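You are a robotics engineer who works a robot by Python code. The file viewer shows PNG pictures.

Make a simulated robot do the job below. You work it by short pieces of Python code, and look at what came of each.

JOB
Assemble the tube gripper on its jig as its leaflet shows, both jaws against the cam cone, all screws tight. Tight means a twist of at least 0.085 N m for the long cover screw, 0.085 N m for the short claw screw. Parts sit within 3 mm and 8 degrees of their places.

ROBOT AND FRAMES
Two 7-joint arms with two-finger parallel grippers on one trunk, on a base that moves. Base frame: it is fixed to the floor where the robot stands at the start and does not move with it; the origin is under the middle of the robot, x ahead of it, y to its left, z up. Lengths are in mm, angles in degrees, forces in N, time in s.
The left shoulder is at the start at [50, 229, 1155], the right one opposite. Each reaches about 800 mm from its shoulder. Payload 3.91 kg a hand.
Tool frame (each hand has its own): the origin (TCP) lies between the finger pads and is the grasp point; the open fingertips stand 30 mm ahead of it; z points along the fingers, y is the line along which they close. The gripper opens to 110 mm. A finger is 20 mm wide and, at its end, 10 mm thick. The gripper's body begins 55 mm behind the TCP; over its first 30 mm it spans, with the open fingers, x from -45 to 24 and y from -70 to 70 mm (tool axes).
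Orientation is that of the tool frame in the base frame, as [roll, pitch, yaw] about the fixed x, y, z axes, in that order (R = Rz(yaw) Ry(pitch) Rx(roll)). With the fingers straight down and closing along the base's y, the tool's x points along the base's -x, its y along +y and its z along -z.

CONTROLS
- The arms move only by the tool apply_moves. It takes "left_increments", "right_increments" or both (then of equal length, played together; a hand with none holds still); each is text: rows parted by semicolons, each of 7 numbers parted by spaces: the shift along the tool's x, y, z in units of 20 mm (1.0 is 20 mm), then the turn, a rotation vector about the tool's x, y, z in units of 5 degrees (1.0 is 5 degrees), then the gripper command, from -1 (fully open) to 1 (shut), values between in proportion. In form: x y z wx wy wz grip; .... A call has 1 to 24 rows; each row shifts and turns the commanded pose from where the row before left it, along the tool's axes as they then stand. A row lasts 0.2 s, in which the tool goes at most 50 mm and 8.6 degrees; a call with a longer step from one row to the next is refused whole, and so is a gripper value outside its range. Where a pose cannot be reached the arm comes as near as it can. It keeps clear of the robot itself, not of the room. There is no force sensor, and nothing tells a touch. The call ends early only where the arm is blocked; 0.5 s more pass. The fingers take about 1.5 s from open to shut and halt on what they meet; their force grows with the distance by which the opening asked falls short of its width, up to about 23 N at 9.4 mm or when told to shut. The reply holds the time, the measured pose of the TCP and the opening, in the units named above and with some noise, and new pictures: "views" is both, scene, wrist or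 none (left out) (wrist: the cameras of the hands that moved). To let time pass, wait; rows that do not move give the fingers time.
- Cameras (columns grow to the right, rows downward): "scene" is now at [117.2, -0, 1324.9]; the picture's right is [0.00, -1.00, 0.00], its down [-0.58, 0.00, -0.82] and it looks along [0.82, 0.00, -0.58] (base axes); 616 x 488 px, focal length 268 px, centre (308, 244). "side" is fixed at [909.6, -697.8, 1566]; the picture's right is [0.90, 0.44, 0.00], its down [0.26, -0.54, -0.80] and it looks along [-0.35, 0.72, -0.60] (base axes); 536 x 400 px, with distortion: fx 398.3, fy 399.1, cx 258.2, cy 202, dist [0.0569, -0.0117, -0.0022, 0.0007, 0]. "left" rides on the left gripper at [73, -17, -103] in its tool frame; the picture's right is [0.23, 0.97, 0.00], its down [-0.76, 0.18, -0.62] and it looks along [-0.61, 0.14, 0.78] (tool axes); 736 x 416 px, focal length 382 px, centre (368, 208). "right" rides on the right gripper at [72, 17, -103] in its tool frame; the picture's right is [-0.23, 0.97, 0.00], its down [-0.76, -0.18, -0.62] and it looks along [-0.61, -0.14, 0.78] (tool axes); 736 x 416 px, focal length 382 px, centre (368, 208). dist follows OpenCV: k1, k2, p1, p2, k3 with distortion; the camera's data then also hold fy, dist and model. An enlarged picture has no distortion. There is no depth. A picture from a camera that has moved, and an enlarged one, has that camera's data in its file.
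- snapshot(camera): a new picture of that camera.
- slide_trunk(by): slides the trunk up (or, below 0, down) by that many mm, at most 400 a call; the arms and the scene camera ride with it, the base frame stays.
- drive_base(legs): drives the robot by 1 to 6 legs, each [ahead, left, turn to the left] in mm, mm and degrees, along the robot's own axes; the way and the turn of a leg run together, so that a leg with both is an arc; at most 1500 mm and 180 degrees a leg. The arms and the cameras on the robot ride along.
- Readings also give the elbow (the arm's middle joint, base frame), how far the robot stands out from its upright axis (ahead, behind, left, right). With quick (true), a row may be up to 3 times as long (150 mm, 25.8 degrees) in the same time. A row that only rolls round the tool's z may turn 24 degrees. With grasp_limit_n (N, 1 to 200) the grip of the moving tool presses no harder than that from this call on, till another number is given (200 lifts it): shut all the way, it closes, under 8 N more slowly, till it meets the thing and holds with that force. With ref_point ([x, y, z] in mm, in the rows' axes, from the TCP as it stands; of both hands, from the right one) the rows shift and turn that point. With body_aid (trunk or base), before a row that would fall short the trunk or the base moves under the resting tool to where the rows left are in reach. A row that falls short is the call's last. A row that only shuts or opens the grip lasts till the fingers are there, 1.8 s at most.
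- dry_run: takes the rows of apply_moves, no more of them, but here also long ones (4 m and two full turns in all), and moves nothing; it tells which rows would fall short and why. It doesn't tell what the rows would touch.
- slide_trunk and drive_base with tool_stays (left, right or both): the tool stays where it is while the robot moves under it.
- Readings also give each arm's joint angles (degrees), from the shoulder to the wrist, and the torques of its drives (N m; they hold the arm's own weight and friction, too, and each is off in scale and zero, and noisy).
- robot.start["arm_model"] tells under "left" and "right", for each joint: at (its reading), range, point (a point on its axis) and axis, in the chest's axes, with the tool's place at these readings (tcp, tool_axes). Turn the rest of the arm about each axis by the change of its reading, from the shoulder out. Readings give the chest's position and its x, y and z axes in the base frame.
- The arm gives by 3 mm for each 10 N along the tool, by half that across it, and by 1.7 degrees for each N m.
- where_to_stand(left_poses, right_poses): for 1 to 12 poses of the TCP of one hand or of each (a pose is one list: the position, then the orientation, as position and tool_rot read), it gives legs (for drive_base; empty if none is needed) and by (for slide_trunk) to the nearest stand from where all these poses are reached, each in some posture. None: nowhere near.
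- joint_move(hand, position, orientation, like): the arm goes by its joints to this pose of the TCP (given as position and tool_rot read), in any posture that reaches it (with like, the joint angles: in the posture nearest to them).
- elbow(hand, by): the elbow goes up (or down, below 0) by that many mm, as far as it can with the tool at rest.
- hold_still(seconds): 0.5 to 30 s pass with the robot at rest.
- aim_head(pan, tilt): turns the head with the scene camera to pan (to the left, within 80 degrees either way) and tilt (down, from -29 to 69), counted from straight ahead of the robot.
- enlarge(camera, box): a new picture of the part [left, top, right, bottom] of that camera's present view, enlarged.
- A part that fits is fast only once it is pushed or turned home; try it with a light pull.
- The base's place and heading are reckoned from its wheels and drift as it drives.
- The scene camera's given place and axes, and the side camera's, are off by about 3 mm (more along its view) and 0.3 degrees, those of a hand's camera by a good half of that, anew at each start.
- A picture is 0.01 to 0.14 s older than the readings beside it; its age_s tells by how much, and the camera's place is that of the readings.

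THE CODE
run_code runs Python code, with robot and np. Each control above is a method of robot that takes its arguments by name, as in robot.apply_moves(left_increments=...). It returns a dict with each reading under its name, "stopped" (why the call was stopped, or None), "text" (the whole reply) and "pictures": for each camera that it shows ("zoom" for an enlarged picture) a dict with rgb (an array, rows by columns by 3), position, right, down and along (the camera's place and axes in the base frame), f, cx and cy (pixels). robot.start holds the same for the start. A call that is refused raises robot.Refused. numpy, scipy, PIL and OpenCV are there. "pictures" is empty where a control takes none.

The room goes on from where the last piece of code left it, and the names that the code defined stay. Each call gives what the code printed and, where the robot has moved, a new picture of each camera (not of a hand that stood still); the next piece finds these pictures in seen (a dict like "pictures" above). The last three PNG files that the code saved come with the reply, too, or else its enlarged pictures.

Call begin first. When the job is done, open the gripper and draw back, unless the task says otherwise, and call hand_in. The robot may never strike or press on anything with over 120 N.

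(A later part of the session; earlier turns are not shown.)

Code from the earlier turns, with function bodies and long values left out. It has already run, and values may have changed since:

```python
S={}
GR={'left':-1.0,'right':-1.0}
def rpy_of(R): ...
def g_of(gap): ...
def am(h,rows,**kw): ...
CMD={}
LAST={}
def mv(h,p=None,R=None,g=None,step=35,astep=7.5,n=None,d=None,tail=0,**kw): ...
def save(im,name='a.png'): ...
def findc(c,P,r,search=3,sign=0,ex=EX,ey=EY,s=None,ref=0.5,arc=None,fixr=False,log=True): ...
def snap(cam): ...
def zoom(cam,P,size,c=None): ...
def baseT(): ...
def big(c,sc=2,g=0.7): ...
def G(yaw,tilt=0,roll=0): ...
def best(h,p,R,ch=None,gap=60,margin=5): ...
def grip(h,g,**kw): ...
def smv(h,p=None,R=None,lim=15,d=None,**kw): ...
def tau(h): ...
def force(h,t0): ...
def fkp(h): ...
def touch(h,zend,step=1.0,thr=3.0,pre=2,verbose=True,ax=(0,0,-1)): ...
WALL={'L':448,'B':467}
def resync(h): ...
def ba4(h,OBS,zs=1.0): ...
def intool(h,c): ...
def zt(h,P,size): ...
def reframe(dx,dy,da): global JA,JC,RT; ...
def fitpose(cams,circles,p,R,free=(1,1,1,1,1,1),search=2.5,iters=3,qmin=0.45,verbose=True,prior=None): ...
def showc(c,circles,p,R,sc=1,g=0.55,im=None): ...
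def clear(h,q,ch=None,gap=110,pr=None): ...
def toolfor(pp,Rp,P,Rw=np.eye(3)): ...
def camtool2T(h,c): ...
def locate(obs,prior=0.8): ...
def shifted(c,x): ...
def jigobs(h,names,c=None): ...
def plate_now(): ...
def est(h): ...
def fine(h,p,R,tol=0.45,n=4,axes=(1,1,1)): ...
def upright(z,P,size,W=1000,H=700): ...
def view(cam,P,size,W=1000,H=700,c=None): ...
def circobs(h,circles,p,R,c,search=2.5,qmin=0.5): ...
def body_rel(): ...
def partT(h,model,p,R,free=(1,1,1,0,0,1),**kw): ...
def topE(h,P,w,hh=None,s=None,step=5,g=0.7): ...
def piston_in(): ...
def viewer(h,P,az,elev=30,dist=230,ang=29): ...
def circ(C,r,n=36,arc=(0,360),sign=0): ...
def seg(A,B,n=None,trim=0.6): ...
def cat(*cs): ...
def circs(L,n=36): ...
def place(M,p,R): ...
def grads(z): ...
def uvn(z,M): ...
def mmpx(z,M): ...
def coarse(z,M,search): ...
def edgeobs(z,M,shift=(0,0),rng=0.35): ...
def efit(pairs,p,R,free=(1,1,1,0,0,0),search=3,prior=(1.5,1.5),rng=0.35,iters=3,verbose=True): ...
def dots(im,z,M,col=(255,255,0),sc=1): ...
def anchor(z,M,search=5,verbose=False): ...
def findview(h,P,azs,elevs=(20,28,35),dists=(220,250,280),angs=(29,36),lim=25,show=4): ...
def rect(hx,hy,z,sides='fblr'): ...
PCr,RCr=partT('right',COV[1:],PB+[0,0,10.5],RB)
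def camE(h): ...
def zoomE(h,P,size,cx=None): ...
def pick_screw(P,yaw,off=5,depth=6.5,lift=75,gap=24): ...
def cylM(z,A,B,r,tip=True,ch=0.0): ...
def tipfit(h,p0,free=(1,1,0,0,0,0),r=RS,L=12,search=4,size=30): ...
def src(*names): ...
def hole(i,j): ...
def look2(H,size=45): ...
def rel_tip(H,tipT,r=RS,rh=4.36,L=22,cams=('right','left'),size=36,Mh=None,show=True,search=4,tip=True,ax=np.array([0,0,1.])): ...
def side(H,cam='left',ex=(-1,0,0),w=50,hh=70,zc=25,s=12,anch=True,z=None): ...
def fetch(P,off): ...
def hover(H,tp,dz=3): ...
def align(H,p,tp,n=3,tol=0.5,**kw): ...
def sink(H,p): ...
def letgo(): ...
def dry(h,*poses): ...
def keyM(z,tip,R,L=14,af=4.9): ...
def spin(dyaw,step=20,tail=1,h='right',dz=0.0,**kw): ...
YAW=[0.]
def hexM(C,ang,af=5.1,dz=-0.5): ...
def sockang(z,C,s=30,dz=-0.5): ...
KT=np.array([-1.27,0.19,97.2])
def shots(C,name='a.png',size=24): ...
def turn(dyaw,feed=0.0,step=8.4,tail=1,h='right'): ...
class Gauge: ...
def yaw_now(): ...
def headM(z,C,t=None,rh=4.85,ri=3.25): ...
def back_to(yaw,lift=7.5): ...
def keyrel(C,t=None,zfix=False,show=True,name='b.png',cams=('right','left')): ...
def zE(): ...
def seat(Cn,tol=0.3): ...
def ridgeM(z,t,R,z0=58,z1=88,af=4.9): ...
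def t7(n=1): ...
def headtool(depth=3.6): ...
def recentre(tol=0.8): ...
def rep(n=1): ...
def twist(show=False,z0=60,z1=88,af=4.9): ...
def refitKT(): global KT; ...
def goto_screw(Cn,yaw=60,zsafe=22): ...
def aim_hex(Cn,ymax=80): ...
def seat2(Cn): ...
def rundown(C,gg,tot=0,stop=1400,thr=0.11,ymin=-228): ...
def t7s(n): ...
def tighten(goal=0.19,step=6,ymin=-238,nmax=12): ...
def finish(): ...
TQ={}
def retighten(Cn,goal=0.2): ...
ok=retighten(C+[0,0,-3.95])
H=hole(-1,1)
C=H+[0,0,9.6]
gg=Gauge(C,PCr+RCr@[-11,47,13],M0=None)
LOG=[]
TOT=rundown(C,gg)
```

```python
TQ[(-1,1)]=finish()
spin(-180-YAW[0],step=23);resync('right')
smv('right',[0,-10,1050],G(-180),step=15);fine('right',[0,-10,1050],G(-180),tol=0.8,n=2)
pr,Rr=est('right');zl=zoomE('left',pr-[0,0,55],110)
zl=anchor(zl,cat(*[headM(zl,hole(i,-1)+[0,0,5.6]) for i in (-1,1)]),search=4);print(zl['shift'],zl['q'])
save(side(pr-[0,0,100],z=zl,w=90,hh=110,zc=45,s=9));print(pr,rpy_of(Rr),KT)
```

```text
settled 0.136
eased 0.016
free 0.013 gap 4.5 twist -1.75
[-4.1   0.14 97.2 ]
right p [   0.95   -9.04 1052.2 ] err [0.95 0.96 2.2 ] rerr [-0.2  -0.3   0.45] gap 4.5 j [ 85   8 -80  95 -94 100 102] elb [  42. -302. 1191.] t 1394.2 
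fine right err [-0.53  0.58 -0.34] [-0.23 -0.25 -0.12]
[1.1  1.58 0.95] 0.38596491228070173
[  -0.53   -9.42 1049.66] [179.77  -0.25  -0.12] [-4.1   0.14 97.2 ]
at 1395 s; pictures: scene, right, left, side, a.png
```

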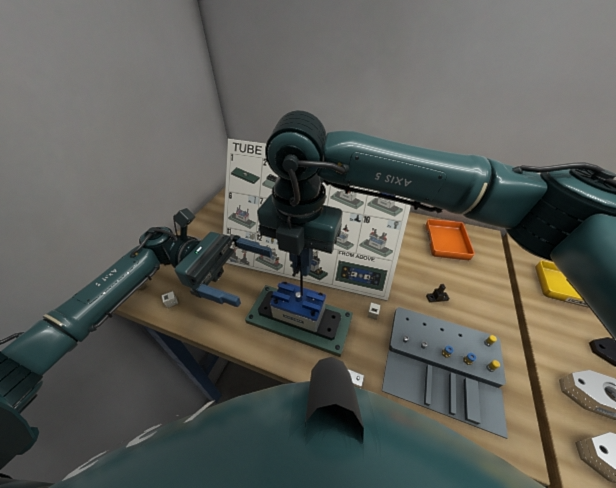

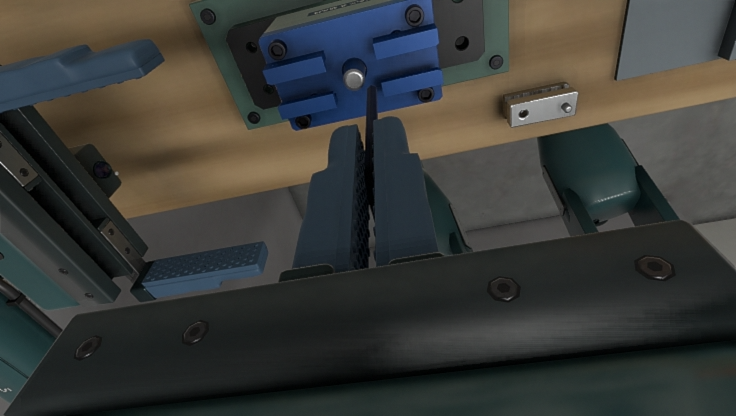

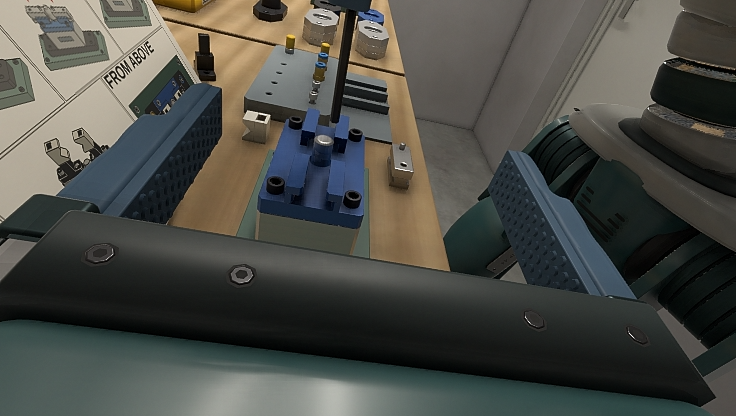

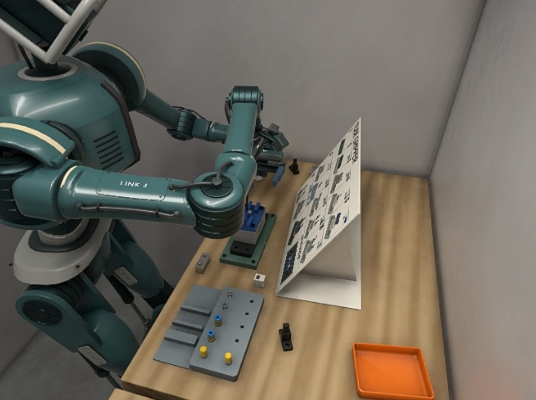

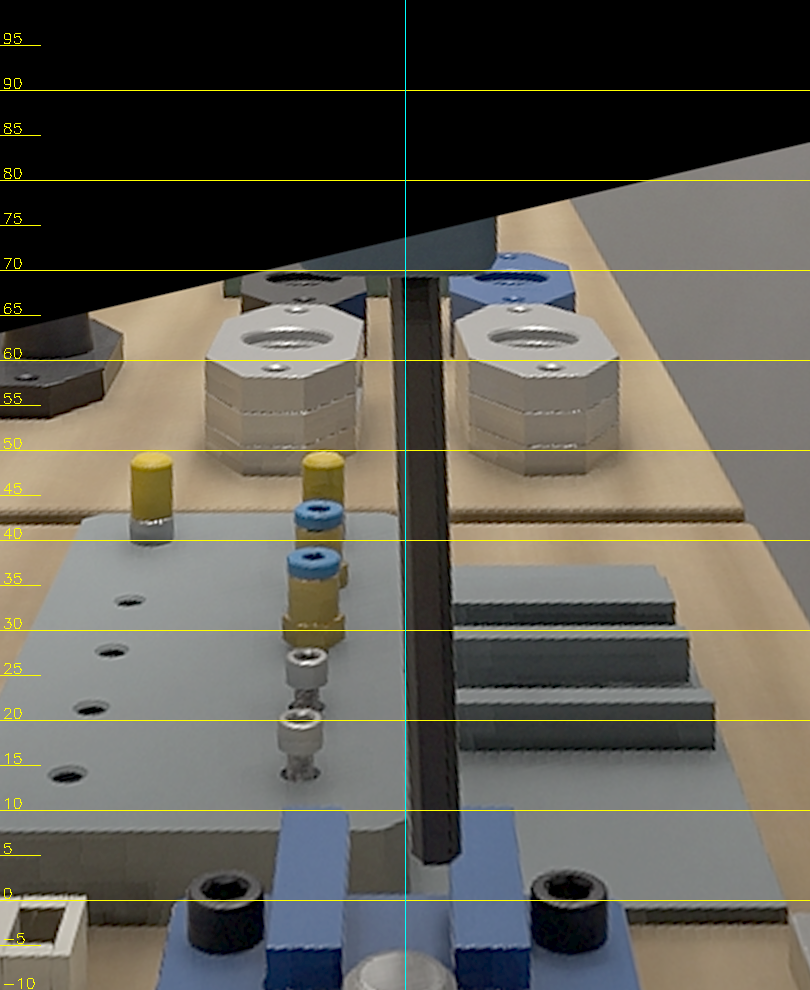

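```python
KT=np.array([-3.5,0.14,95.6]);refitKT();print(KT)
def straighten(x0=-0.8):
    global KT
    e=np.array([KT[0]-x0,0,0])
    if abs(e[0])>0.8:
        mv('right',d=CMD['right'][1]@e*1.25,step=1.5,tail=2);KT=KT-e;print('off after',headtool(),recentre(0.6))
def retighten(Cn,goal=0.19):
    goto_screw(Cn,yaw=20);aim_hex(Cn,ymax=40);seat2(Cn)
    print('off',LAST['off']+KT[2]);straighten();ok=tighten(goal=goal,nmax=14,step=5);return ok
C=hole(-1,-1)+[0,0,5.6]
print(retighten(C));TQ[(-1,-1)]=finish()
save(LAST['hex'],'c.png')
```

```text
[-5.01  0.11 95.6 ]
right p [ -27.27  -42.52 1055.9 ] err [-1.28 -2.    2.17] rerr [-0.21 -0.29  0.45] gap 4.5 j [ 88  13 -83 106 -90  97 -92] elb [  49. -331. 1214.] t 1399.1 
fine right err [1.05 0.01 0.07] [ 0.19  0.3  -0.05]
socket angle 23.0 q 1.48 0.79 start yaw 23.0
seat True depth 1.7
after wiggle 2.38354260941162
off -0.4384831801692428
off after [0.34 0.05 0.  ] [0.34 0.04 0.  ]
yaw 18 t7 0.032 [0.05 0.07 0.03 0.03 0.   0.01] twist -1.5 tilt 0.0 gap 4.5
yaw 13 t7 0.140 [0.19 0.16 0.17 0.14 0.11 0.07] twist -4.0 tilt 0.0 gap 4.5
yaw 8 t7 0.192 [0.24 0.2  0.22 0.17 0.13 0.19] twist -5.5 tilt 0.0 gap 4.6
True
settled 0.138
eased 0.024
free 0.015 gap 4.5 twist -6.0
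[ 0.2   0.35 95.6 ]
at 1427 s; pictures: scene, right, left, side, b.png, a.png, c.png
```

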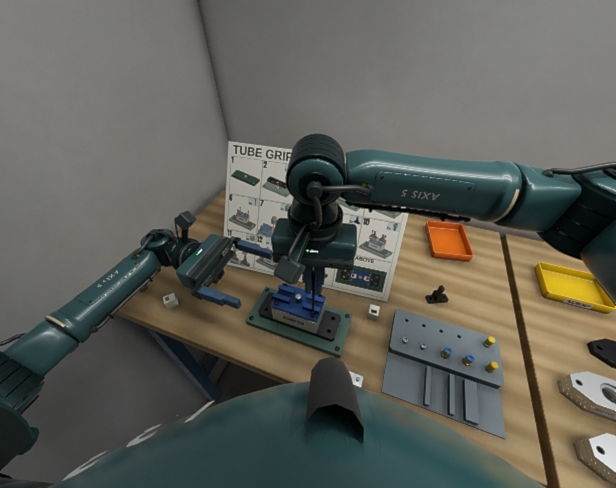

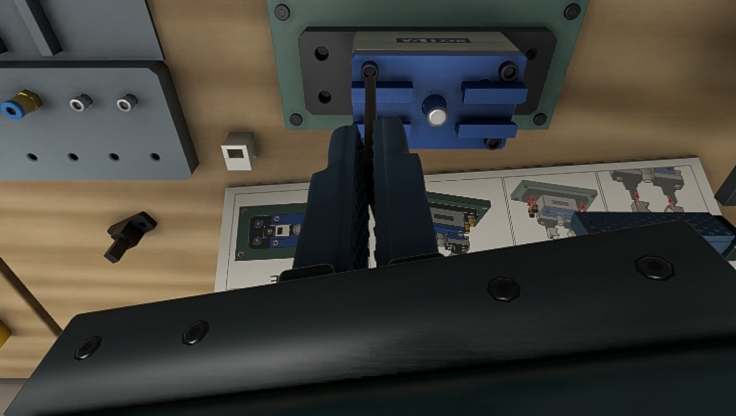

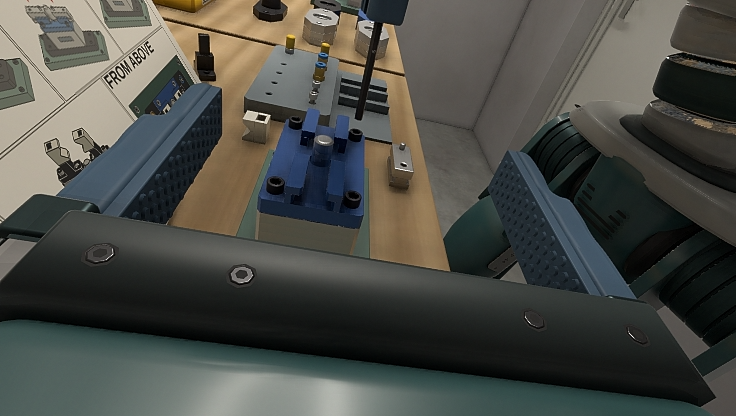

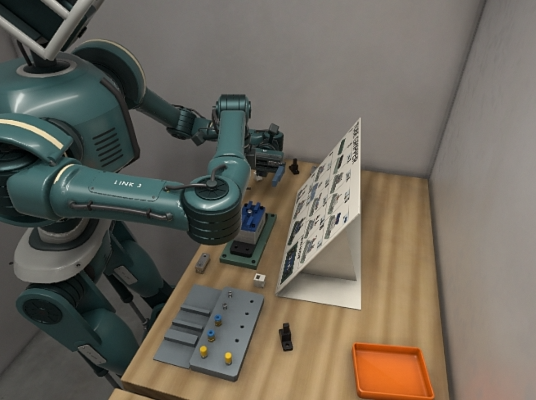

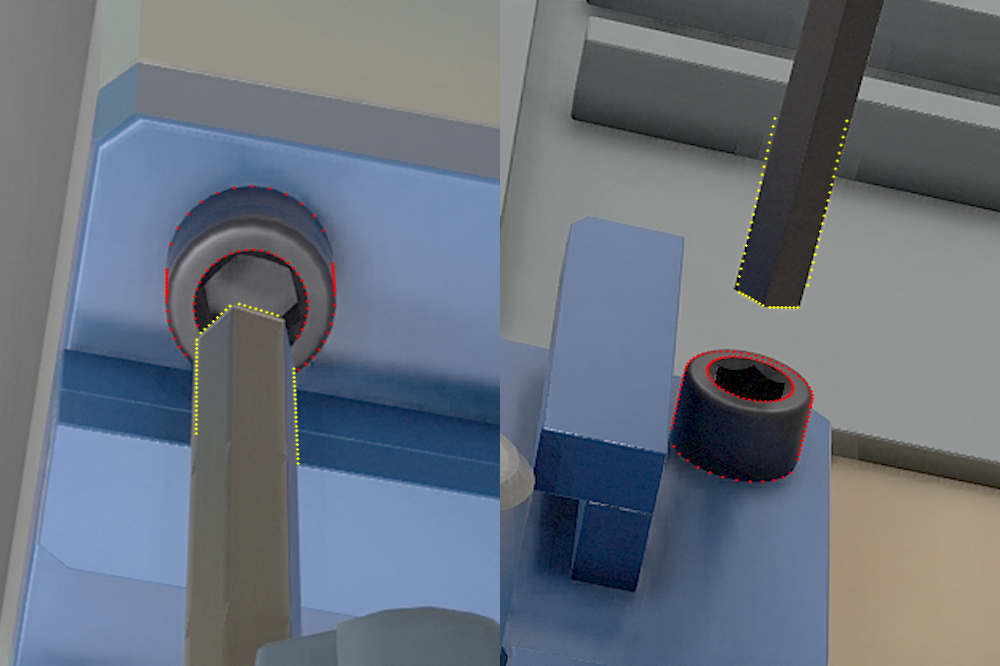

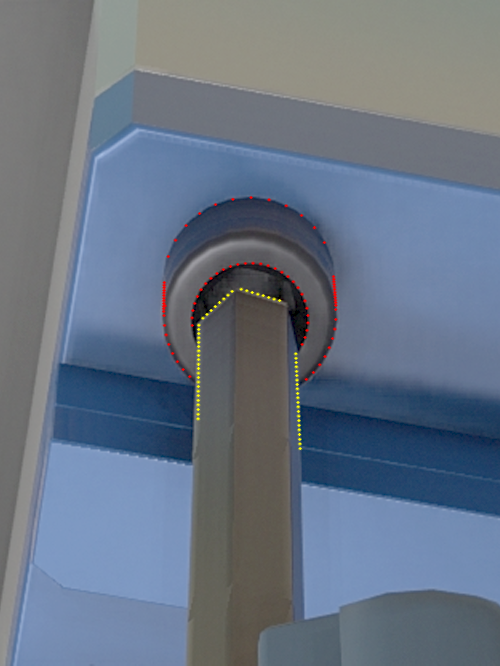

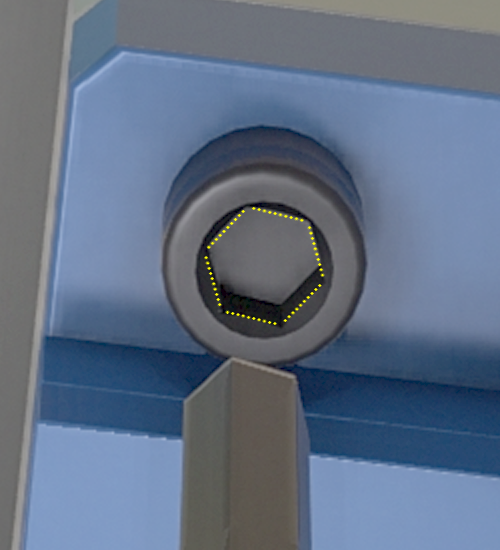

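```python
def tighten(goal=0.165,step=5,ymin=-238,nmax=12):
    for k in range(nmax):
        if YAW[0]-step<ymin: print('end of stroke');return False
        turn(-step,feed=1.0);v0=tau('right')[6]
        if v0<0.1 and t7(3)<0.1: print('yaw %.0f low %.2f'%(YAW[0],v0));continue
        am('right',[[0]*6+[GR['right']]]*5);v=t7s(7);tw=twist();e=recentre(1.0)
        print('yaw %.0f first %.2f settled %.3f'%(YAW[0],v0,v.mean()),'twist %.1f gap'%tw,S['right_finger_gap'],np.round(e[:2],1))
        if v.mean()>goal or tw<-11 or S['right_finger_gap']>6: return True
    return False
def retighten(Cn,goal=0.162):
    goto_screw(Cn,yaw=20);aim_hex(Cn,ymax=40);seat2(Cn)
    straighten();return tighten(goal=goal,nmax=12,step=5)
for ij in ((-1,-1),(1,1),(-1,1)):
    C=hole(*ij)+[0,0,5.6];print(ij,retighten(C));TQ[ij]=finish()
print(TQ);save(LAST['hex'],'c.png');save(LAST['hex'],'a.png');save(view('left',[0,0,935],70)['rgb'],'b.png')
```

```text
right p [ -19.53  -39.7  1054.3 ] err [ 1.48 -0.73  0.57] rerr [-0.21 -0.29  0.15] gap 4.5 j [ 88  13 -83 105 -91  97 -93] elb [  46. -331. 1210.] t 1428.5 
fine right err [-0.46  0.06  0.43] [ 0.21 -0.2   0.11]
socket angle 17.5 q 1.45 0.81 start yaw 17.5
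seat True depth 3.5
off after [ 1.08 -0.06  0.  ] [ 1.08 -0.06  0.  ]
yaw 12 low 0.08
yaw 7 first 0.22 settled 0.161 twist -4.5 gap 4.5 [-0.2 -0. ]
yaw 2 first 0.20 settled 0.136 twist -5.5 gap 4.6 [0.  0.1]
yaw -3 first 0.20 settled 0.171 twist -5.0 gap 4.8 [-0.4 -0.1]
(-1, -1) True
settled 0.150
eased 0.028
free 0.016 gap 4.3 twist -5.25
[-0.8   0.37 95.6 ]
right p [  19.97   36.63 1053.8 ] err [-0.14 -0.57  0.07] rerr [-0.09 -0.03  0.05] gap 4.3 j [  89    0  -84   81  -92   96 -104] elb [  32. -261. 1212.] t 1462.5 
    {'leaf': (142, 'fing'), 'wallL': (342, 'body'), 'wallB': (379, 'upper'), 'other': (42, 'fing/fing')}
fine right err [1.06 0.45 0.37] [-0.26  0.29  0.02]
socket angle 14.0 q 1.48 0.80 start yaw 14.0
seat True depth 3.9
yaw 9 low -0.04
yaw 4 first 0.26 settled 0.120 twist -4.2 gap 4.7 [-0.4 -0.2]
yaw -1 first 0.23 settled 0.173 twist -5.8 gap 5.0 [-0.4 -0.1]
(1, 1) True
settled 0.138
eased 0.014
free 0.020 gap 4.7 twist -1.25
[-1.95  0.19 95.6 ]
right p [ -22.53   36.82 1053.3 ] err [ 1.5   0.38 -0.43] rerr [ 0.03 -0.09  0.15] gap 4.7 j [ 89  -1 -84  88 -92  96 -96] elb [  33. -257. 1213.] t 1491.8 
fine right err [-1.04 -0.6  -0.39] [ 0.06 -0.13 -0.  ]
socket angle 20.5 q 1.44 0.68 start yaw 20.5
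seat True depth 4.0
off after [-0.07  0.54  0.  ] [-0.07  0.54  0.  ]
yaw 16 low 0.07
yaw 11 first 0.12 settled 0.119 twist -6.5 gap 4.7 [0.4 0.6]
yaw 6 first 0.22 settled 0.134 twist -6.5 gap 4.7 [0.4 0.6]
yaw 1 first 0.26 settled 0.154 twist -7.8 gap 4.8 [0.6 0.4]
yaw -4 first 0.11 settled 0.166 twist -8.8 gap 4.8 [0.6 0.6]
(-1, 1) True
settled 0.148
eased 0.012
free 0.009 gap 4.8 twist -5.75
[-0.8   0.25 95.6 ]
{(1, 1): np.float64(0.1375), (1, -1): np.float64(0.1825), (-1, 1): np.float64(0.14833333333333332), (-1, -1): np.float64(0.15)}
at 1527 s; pictures: scene, right, side, c.png, a.png, b.png
```

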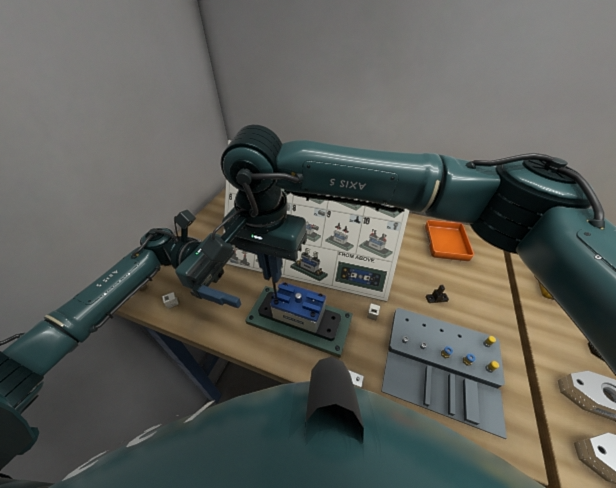

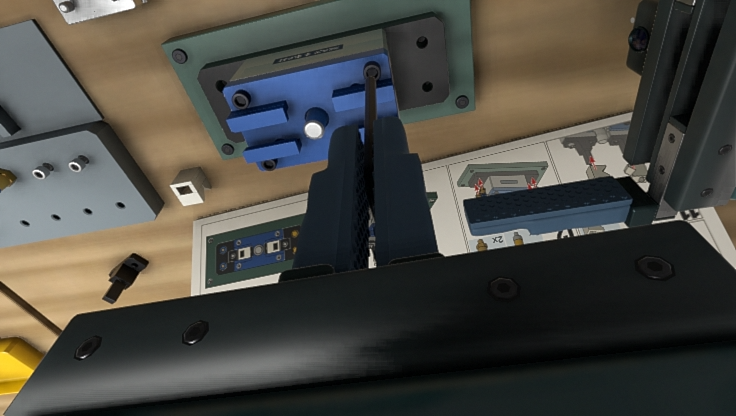

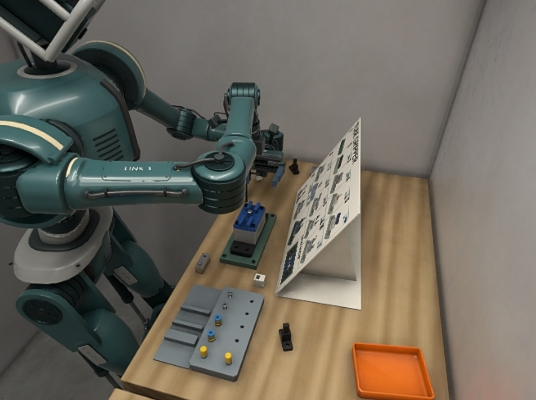

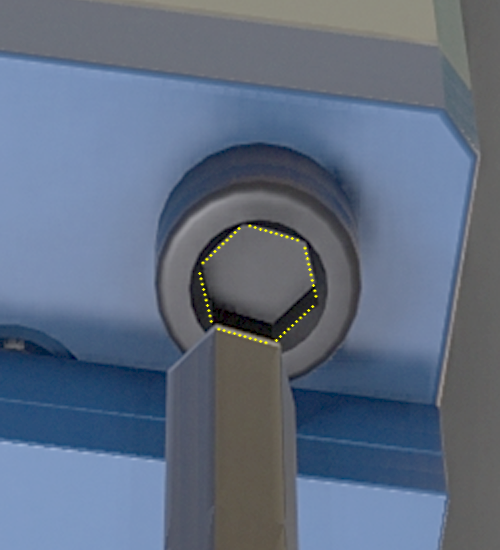

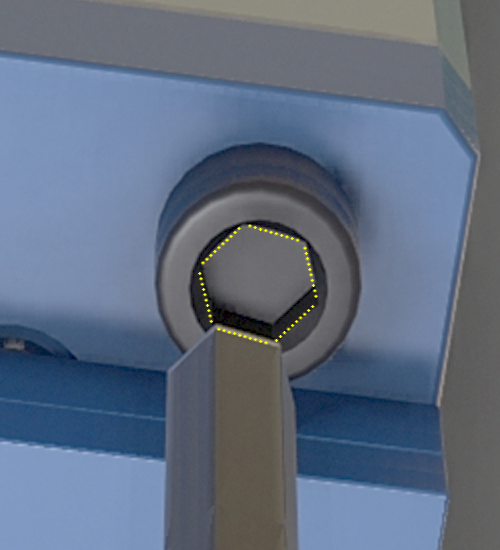

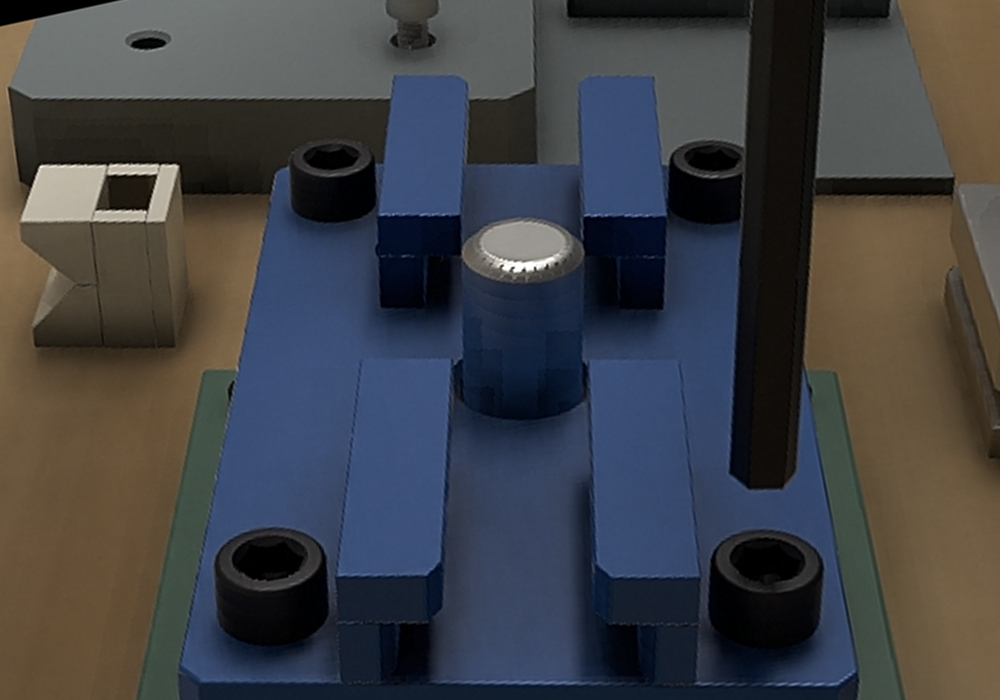

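```python
mv('right',d=[0,0,30],step=15);spin(-YAW[0],step=20);resync('right')
HK=np.array([69.2,-316.5,872.]);R=G(0)
smv('right',[40,-150,1075],R,step=30);smv('right',HK+[0,0,45]-R@KT,R,step=30)
fine('right',HK+[0,0,14]-R@KT,R,tol=0.7,n=3)
z=zoomE('right',HK,36);Cf,rf,q=findc(z,HK,4.3,3,-1);print(Cf,rf,q);Cf2,rf2,q2=findc(z,Cf,3.2,1,-1);print(Cf2,rf2,q2)
im=big(z,1.5,0.7);dots(im,z,circ(Cf,rf),sc=1.5);save(im)
save(big(zoom('left',HK+[0,0,8],50),1.5),'b.png')
```

```text
right p [  39.22 -152.75 1077.  ] err [-0.78 -2.75  2.  ] rerr [ 0.   -0.2   0.25] gap 4.8 j [ 87  35 -78 113 -88 101 -86] elb [  38. -446. 1209.] t 1530.5 
right p [  69.89 -315.51 1014.3 ] err [1.49 1.24 1.7 ] rerr [-0.1  -0.2   0.25] gap 4.8 j [  77   66  -78  122  -94   93 -110] elb [ -49. -590. 1192.] t 1532.5 
fine right err [-0.17 -0.27 -0.85] [-0.31 -0.    0.18]
[  69.59 -316.51  872.  ] 4.319126809090558 0.7333333333333333
[  69.27 -316.44  872.  ] 3.3103030761467696 0.7777777777777778
at 1535 s; pictures: scene, right, left, side, a.png, b.png
```

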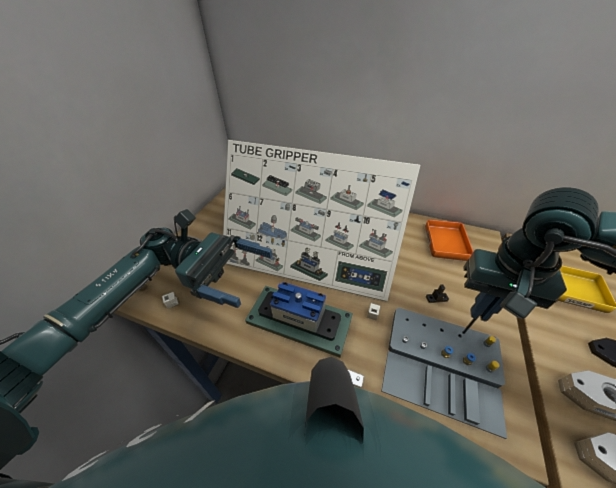

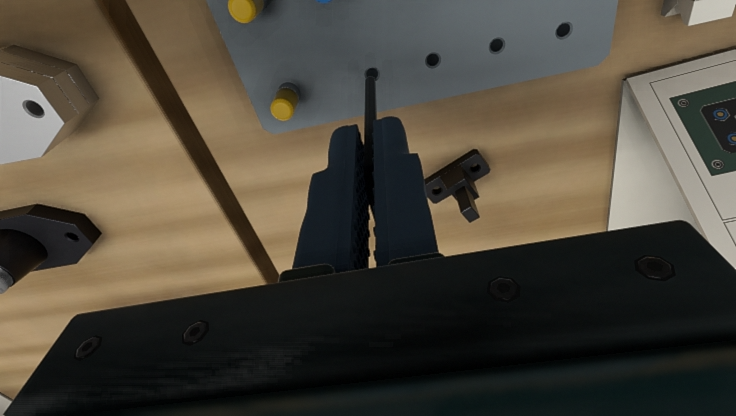

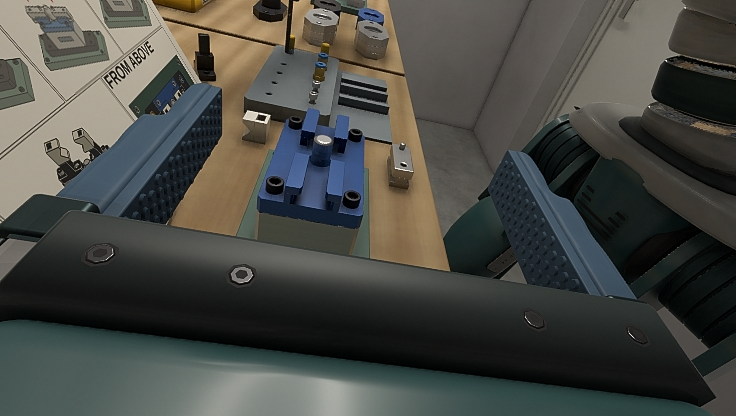

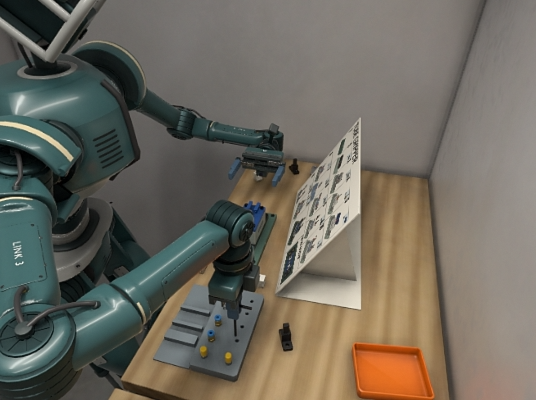

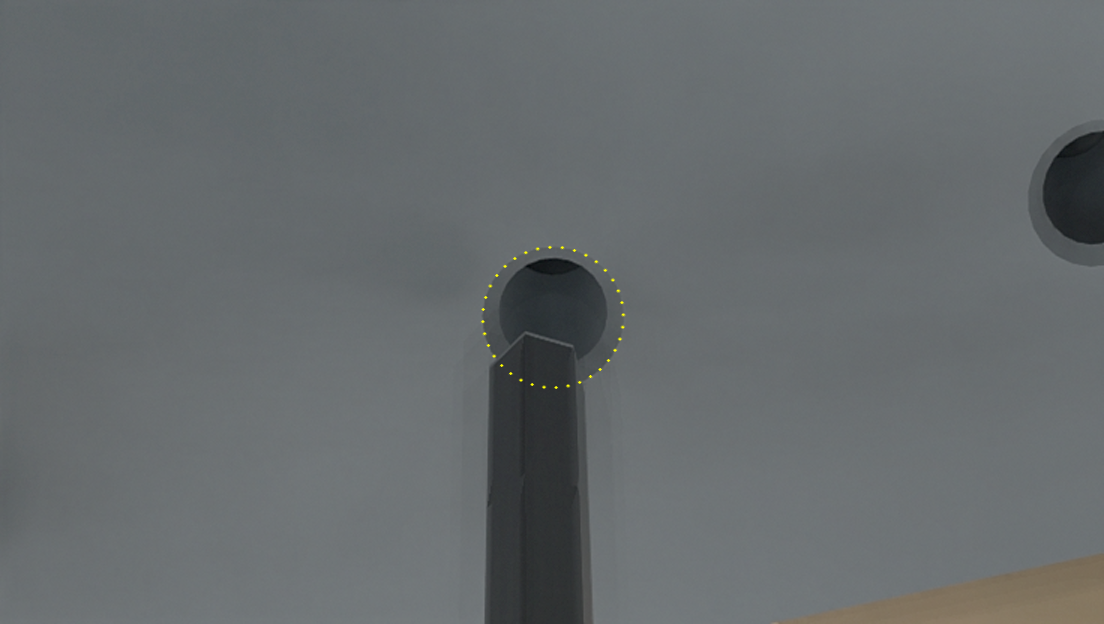

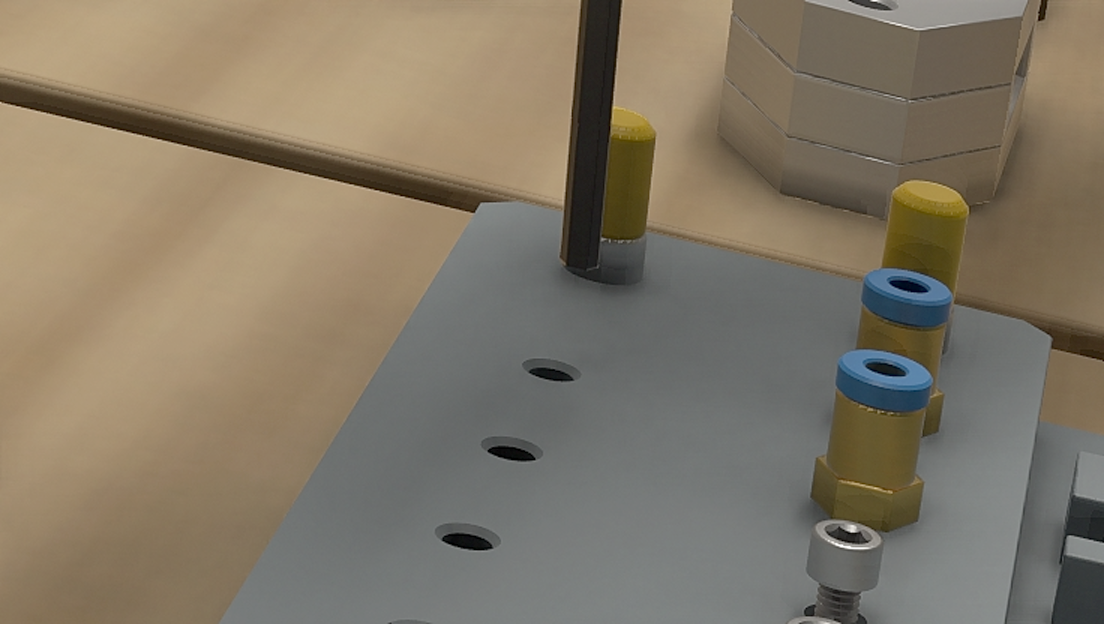

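```python
HK=Cf.copy();pe,Re=est('right');t=pe+Re@KT
mv('right',d=HK+[0,0,3]-t,step=6,tail=1)
def hole_rel(Hc,rh,zt_=None):
    pe,Re=est('right');t=pe+Re@KT;z=zoomE('right',Hc,30);v=z['position']-Hc;az=np.degrees(np.arctan2(v[1],v[0]))
    M=circ(Hc,rh,40,arc=(az-120,az+120));p,_=efit([(z,M)],np.zeros(3),np.eye(3),free=(1,1,0,0,0,0),search=3,prior=(4,1),verbose=False);print('tip-hole',t-Hc-p,LAST['q']);return t-Hc-p
e=hole_rel(HK,4.3)
if np.linalg.norm(e[:2])>0.4: mv('right',d=-e*[1,1,0],tail=1);e=hole_rel(HK,4.3)
hit=touch('right',12,step=1.2,thr=3.5)
if not hit: hit=touch('right',13,step=1,thr=3.2)
pe,Re=est('right');print(hit,pe+Re@KT-HK);KEYSTOW=(pe,Re)
save(big(zoom('left',HK+[0,0,35],100),1.5),'b.png')
```

```text
tip-hole [ 0.31 -0.03  3.53] 1.0
touch False cmd [  67.26 -316.14  956.97] fk [  69.11 -317.01  958.73] F [ 1.6 -0.4  0.1 -1.2  1.2  0.4  0.7  0.1  0.2  0.1]
touch False cmd [  67.26 -316.14  943.97] fk [  68.41 -316.78  946.3 ] F [-0.7  0.4  0.  -1.   0.5  0.1 -0.1 -0.3  0.1  0.6 -0.  -0.2  1.9]
False [  0.58  -0.88 -21.11]
at 1547 s; pictures: scene, right, side, b.png
```

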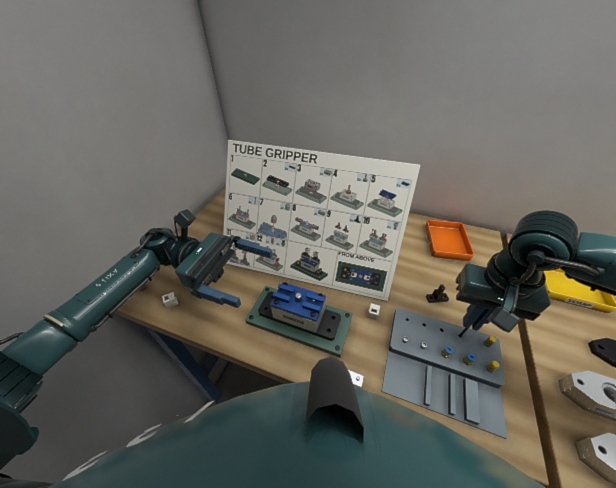

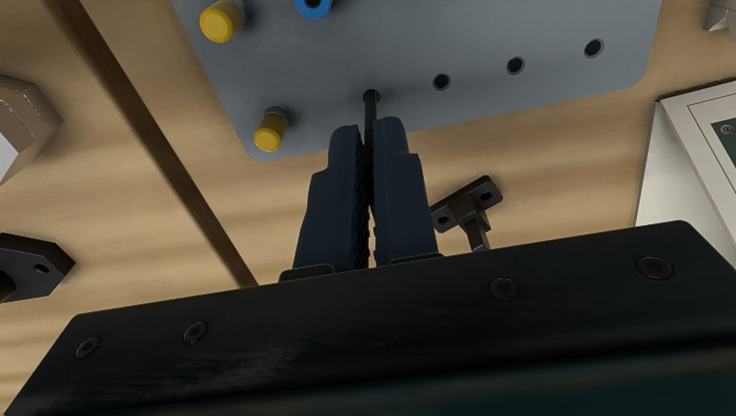

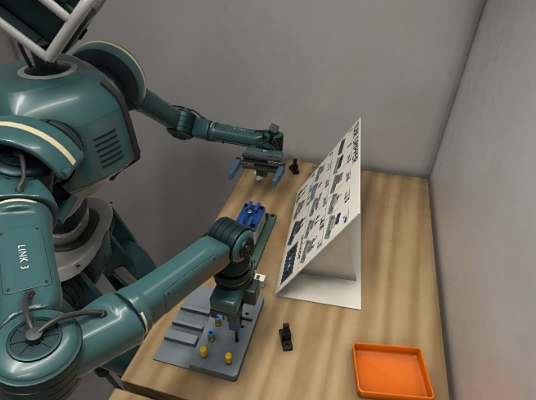

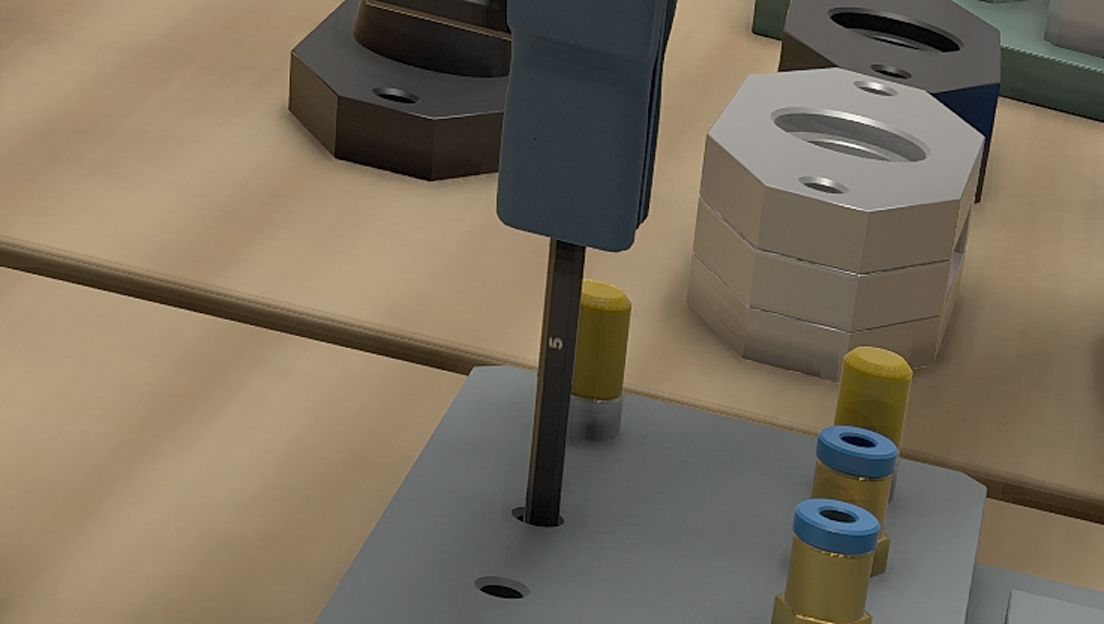

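```python
t0=tau('right')
for i in range(2):
    mv('right',d=[0,0,-0.7],tail=1);print(force('right',t0),fkp('right'))
mv('right',d=[0,0,1.2],tail=1);KEYSTOW=est('right');print(KEYSTOW[0])
am('right',[[0]*6+[g_of(g)] for g in (3,6,9,12,15,18)]);grip('right',g_of(22))
mv('right',d=[0,0,20],step=8);smv('right',d=[0,0,35],step=15)
zl=zoomE('left',HK+[0,0,40],110)
save(side(HK,z=zl,w=90,hh=110,zc=40,s=9))
```

```text
[-1.69 -0.61  2.31] [  68.47 -316.86  946.35]
[-3.15  0.51  2.84] [  69.03 -317.48  946.06]
[  69.41 -317.47  946.54]
gap 21.7 
right p [  68.83 -316.45 1002.4 ] err [ 1.57 -0.31  3.63] rerr [-0.04 -0.08  0.17] gap 21.7 j [  78   66  -80  121  -95   91 -110] elb [ -53. -593. 1187.] t 1553.4
at 1553 s; pictures: scene, right, left, side, a.png
```

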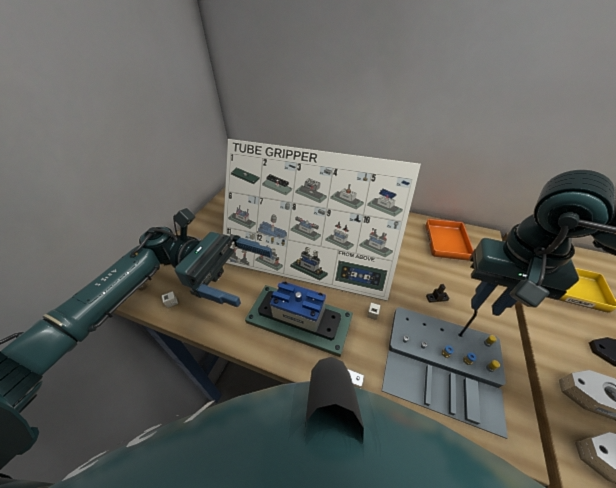

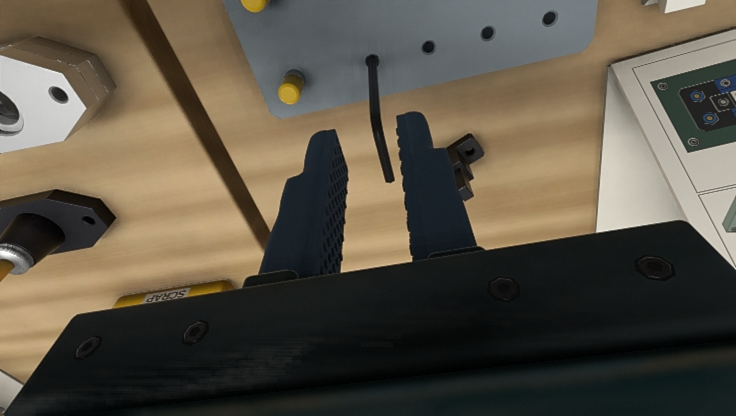

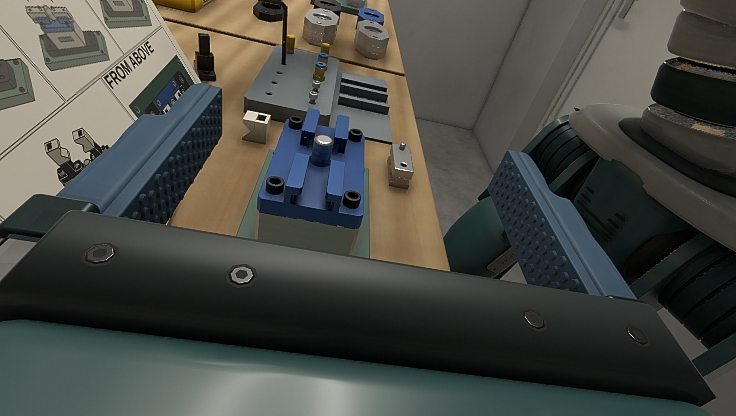

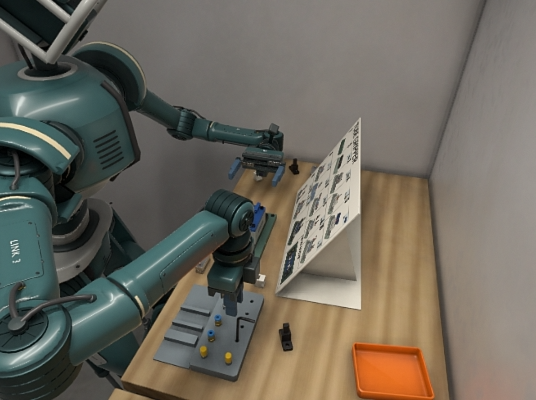

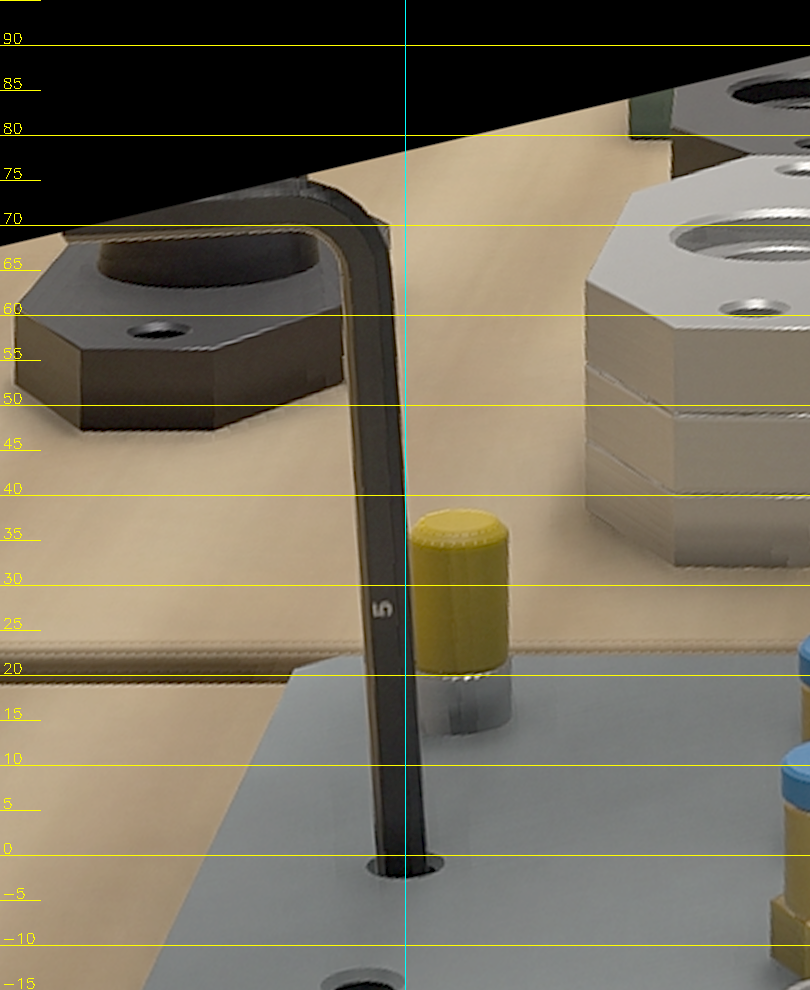

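```python
smv('right',[40,-230,1040],G(0),step=30)
print(baseT(),WALL)
for name,P in (('cone',[-52,384,860]),('jaw1',[110,358,860]),('claw1',[46,370,860]),('pad1',[-60,289,860])):
  for yaw,tl in ((90,0),(90,12),(90,20),(60,15),(0,0)):
    R=G(yaw,tl);p=np.array(P)-R@[0,0,20]
    bs=best('left',p,R,gap=40)
    bs.sort(key=lambda b:-min(v[0] for v in b[2].values()))
    if bs: print(name,yaw,tl,np.round(bs[0][1]),bs[0][2],np.round(bs[0][3]))
c=snap('scene');save(big(zoom('scene',[20,340,860],220,c),1.8))
```

```text
right p [  42.98 -230.82 1040.2 ] err [ 2.98 -0.82  0.2 ] rerr [-0.4  -0.    0.35] gap 21.7 j [ 82  50 -78 122 -91  98 -94] elb [   5. -525. 1189.] t 1555.3 
(np.float64(-371.43282817009003), np.float64(-156.79744502961933), np.float64(15.693668827903052)) {'L': 437, 'B': 467}
cone 90 0 [ 106.   59. -142.   85.  -76.   53.  -88.] {'leaf': (157, 'cam'), 'wallL': (7, 'back'), 'wallB': (462, 'body'), 'other': (348, 'upper/upper')} [-294.  373. 1247.]
cone 90 12 [  45.  -18.   59.   92.  129.   91. -164.] {'leaf': (142, 'cam'), 'wallL': (25, 'back'), 'wallB': (462, 'body'), 'other': (251, 'upper/cam')} [-151.   61. 1014.]
cone 90 20 [  32.  -13.   41.   96.  138.   93. -153.] {'leaf': (133, 'cam'), 'wallL': (38, 'back'), 'wallB': (462, 'body'), 'other': (296, 'upper/cam')} [-202.   67.  967.]
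cone 60 15 [107.  -6. 142.  98.  91.  28. 133.] {'leaf': (151, 'body'), 'wallL': (17, 'back'), 'wallB': (472, 'body'), 'other': (296, 'upper/wrist')} [ -90.  141. 1290.]
cone 0 0 [106.   2. 142.  85.  61.  42.  98.] {'leaf': (157, 'back'), 'wallL': (-4, 'body'), 'wallB': (473, 'wrist'), 'other': (330, 'upper/cam')} [-100.  179. 1285.]
jaw1 90 0 [  91.   26. -142.   39.  -45.   61. -105.] {'leaf': (16, 'cam'), 'wallL': (33, 'back'), 'wallB': (300, 'body'), 'other': (348, 'upper/upper')} [-146.  274. 1205.]
jaw1 90 12 [  94.   26. -142.   50.  -64.   56.  -88.] {'leaf': (-1, 'cam'), 'wallL': (51, 'back'), 'wallB': (300, 'body'), 'other': (348, 'upper/upper')} [-145.  274. 1220.]
jaw1 90 20 [  94.   25. -142.   54.  -76.   57.  -77.] {'leaf': (-7, 'cam'), 'wallL': (64, 'back'), 'wallB': (300, 'body'), 'other': (348, 'upper/upper')} [-140.  268. 1223.]
jaw1 60 15 [  97.   31. -142.   61.  -74.   47. -108.] {'leaf': (36, 'body'), 'wallL': (43, 'back'), 'wallB': (310, 'body'), 'other': (348, 'upper/upper')} [-163.  294. 1234.]
jaw1 0 0 [  91.   26. -142.   39.  -45.   61.  165.] {'leaf': (48, 'body'), 'wallL': (22, 'body'), 'wallB': (311, 'back'), 'other': (348, 'upper/upper')} [-146.  274. 1204.]
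claw1 90 0 [  99.   40. -142.   63.  -58.   54.  -96.] {'leaf': (71, 'cam'), 'wallL': (21, 'back'), 'wallB': (364, 'body'), 'other': (348, 'upper/upper')} [-199.  325. 1238.]
claw1 90 12 [ 100.   38. -142.   71.  -77.   53.  -78.] {'leaf': (56, 'cam'), 'wallL': (39, 'back'), 'wallB': (364, 'body'), 'other': (348, 'upper/upper')} [-195.  321. 1245.]
claw1 90 20 [ 100.   37. -142.   74.  -89.   55.  -66.] {'leaf': (47, 'cam'), 'wallL': (52, 'back'), 'wallB': (364, 'body'), 'other': (348, 'upper/upper')} [-188.  315. 1246.]
claw1 60 15 [ 102.   43. -142.   79.  -88.   46.  -99.] {'leaf': (73, 'body'), 'wallL': (31, 'back'), 'wallB': (374, 'body'), 'other': (348, 'upper/upper')} [-216.  336. 1250.]
claw1 0 0 [ 79. -13. 100.  63.  95.  74. 113.] {'leaf': (86, 'body'), 'wallL': (10, 'body'), 'wallB': (375, 'back'), 'other': (250, 'upper/body')} [ -83.  112. 1153.]
pad1 90 0 [ 107.   57. -142.  102.  -87.   52.  -66.] {'leaf': (113, 'fing'), 'wallL': (14, 'upper'), 'wallB': (470, 'body'), 'other': (348, 'upper/upper')} [-283.  368. 1256.]
pad1 90 12 [  23.  -18.   30.  107.  143.  106. -146.] {'leaf': (113, 'fing'), 'wallL': (120, 'back'), 'wallB': (470, 'body'), 'other': (295, 'upper/cam')} [-235.   30.  950.]
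pad1 90 20 [  18.  -18.   24.  109.  140.  101. -141.] {'leaf': (113, 'fing'), 'wallL': (133, 'back'), 'wallB': (470, 'body'), 'other': (304, 'upper/cam')} [-256.   22.  940.]
pad1 60 15 [  14.  -10.   22.  112.  159.  106. -166.] {'leaf': (113, 'fing'), 'wallL': (112, 'back'), 'wallB': (480, 'body'), 'other': (338, 'upper/cam')} [-282.   59.  925.]
pad1 0 0 [107. -16. 142. 102.  78.  42.  91.] {'leaf': (130, 'back'), 'wallL': (91, 'body'), 'wallB': (481, 'wrist'), 'other': (244, 'upper/wrist')} [ -84.   87. 1292.]
at 1555 s; pictures: scene, right, left, side, a.png
```

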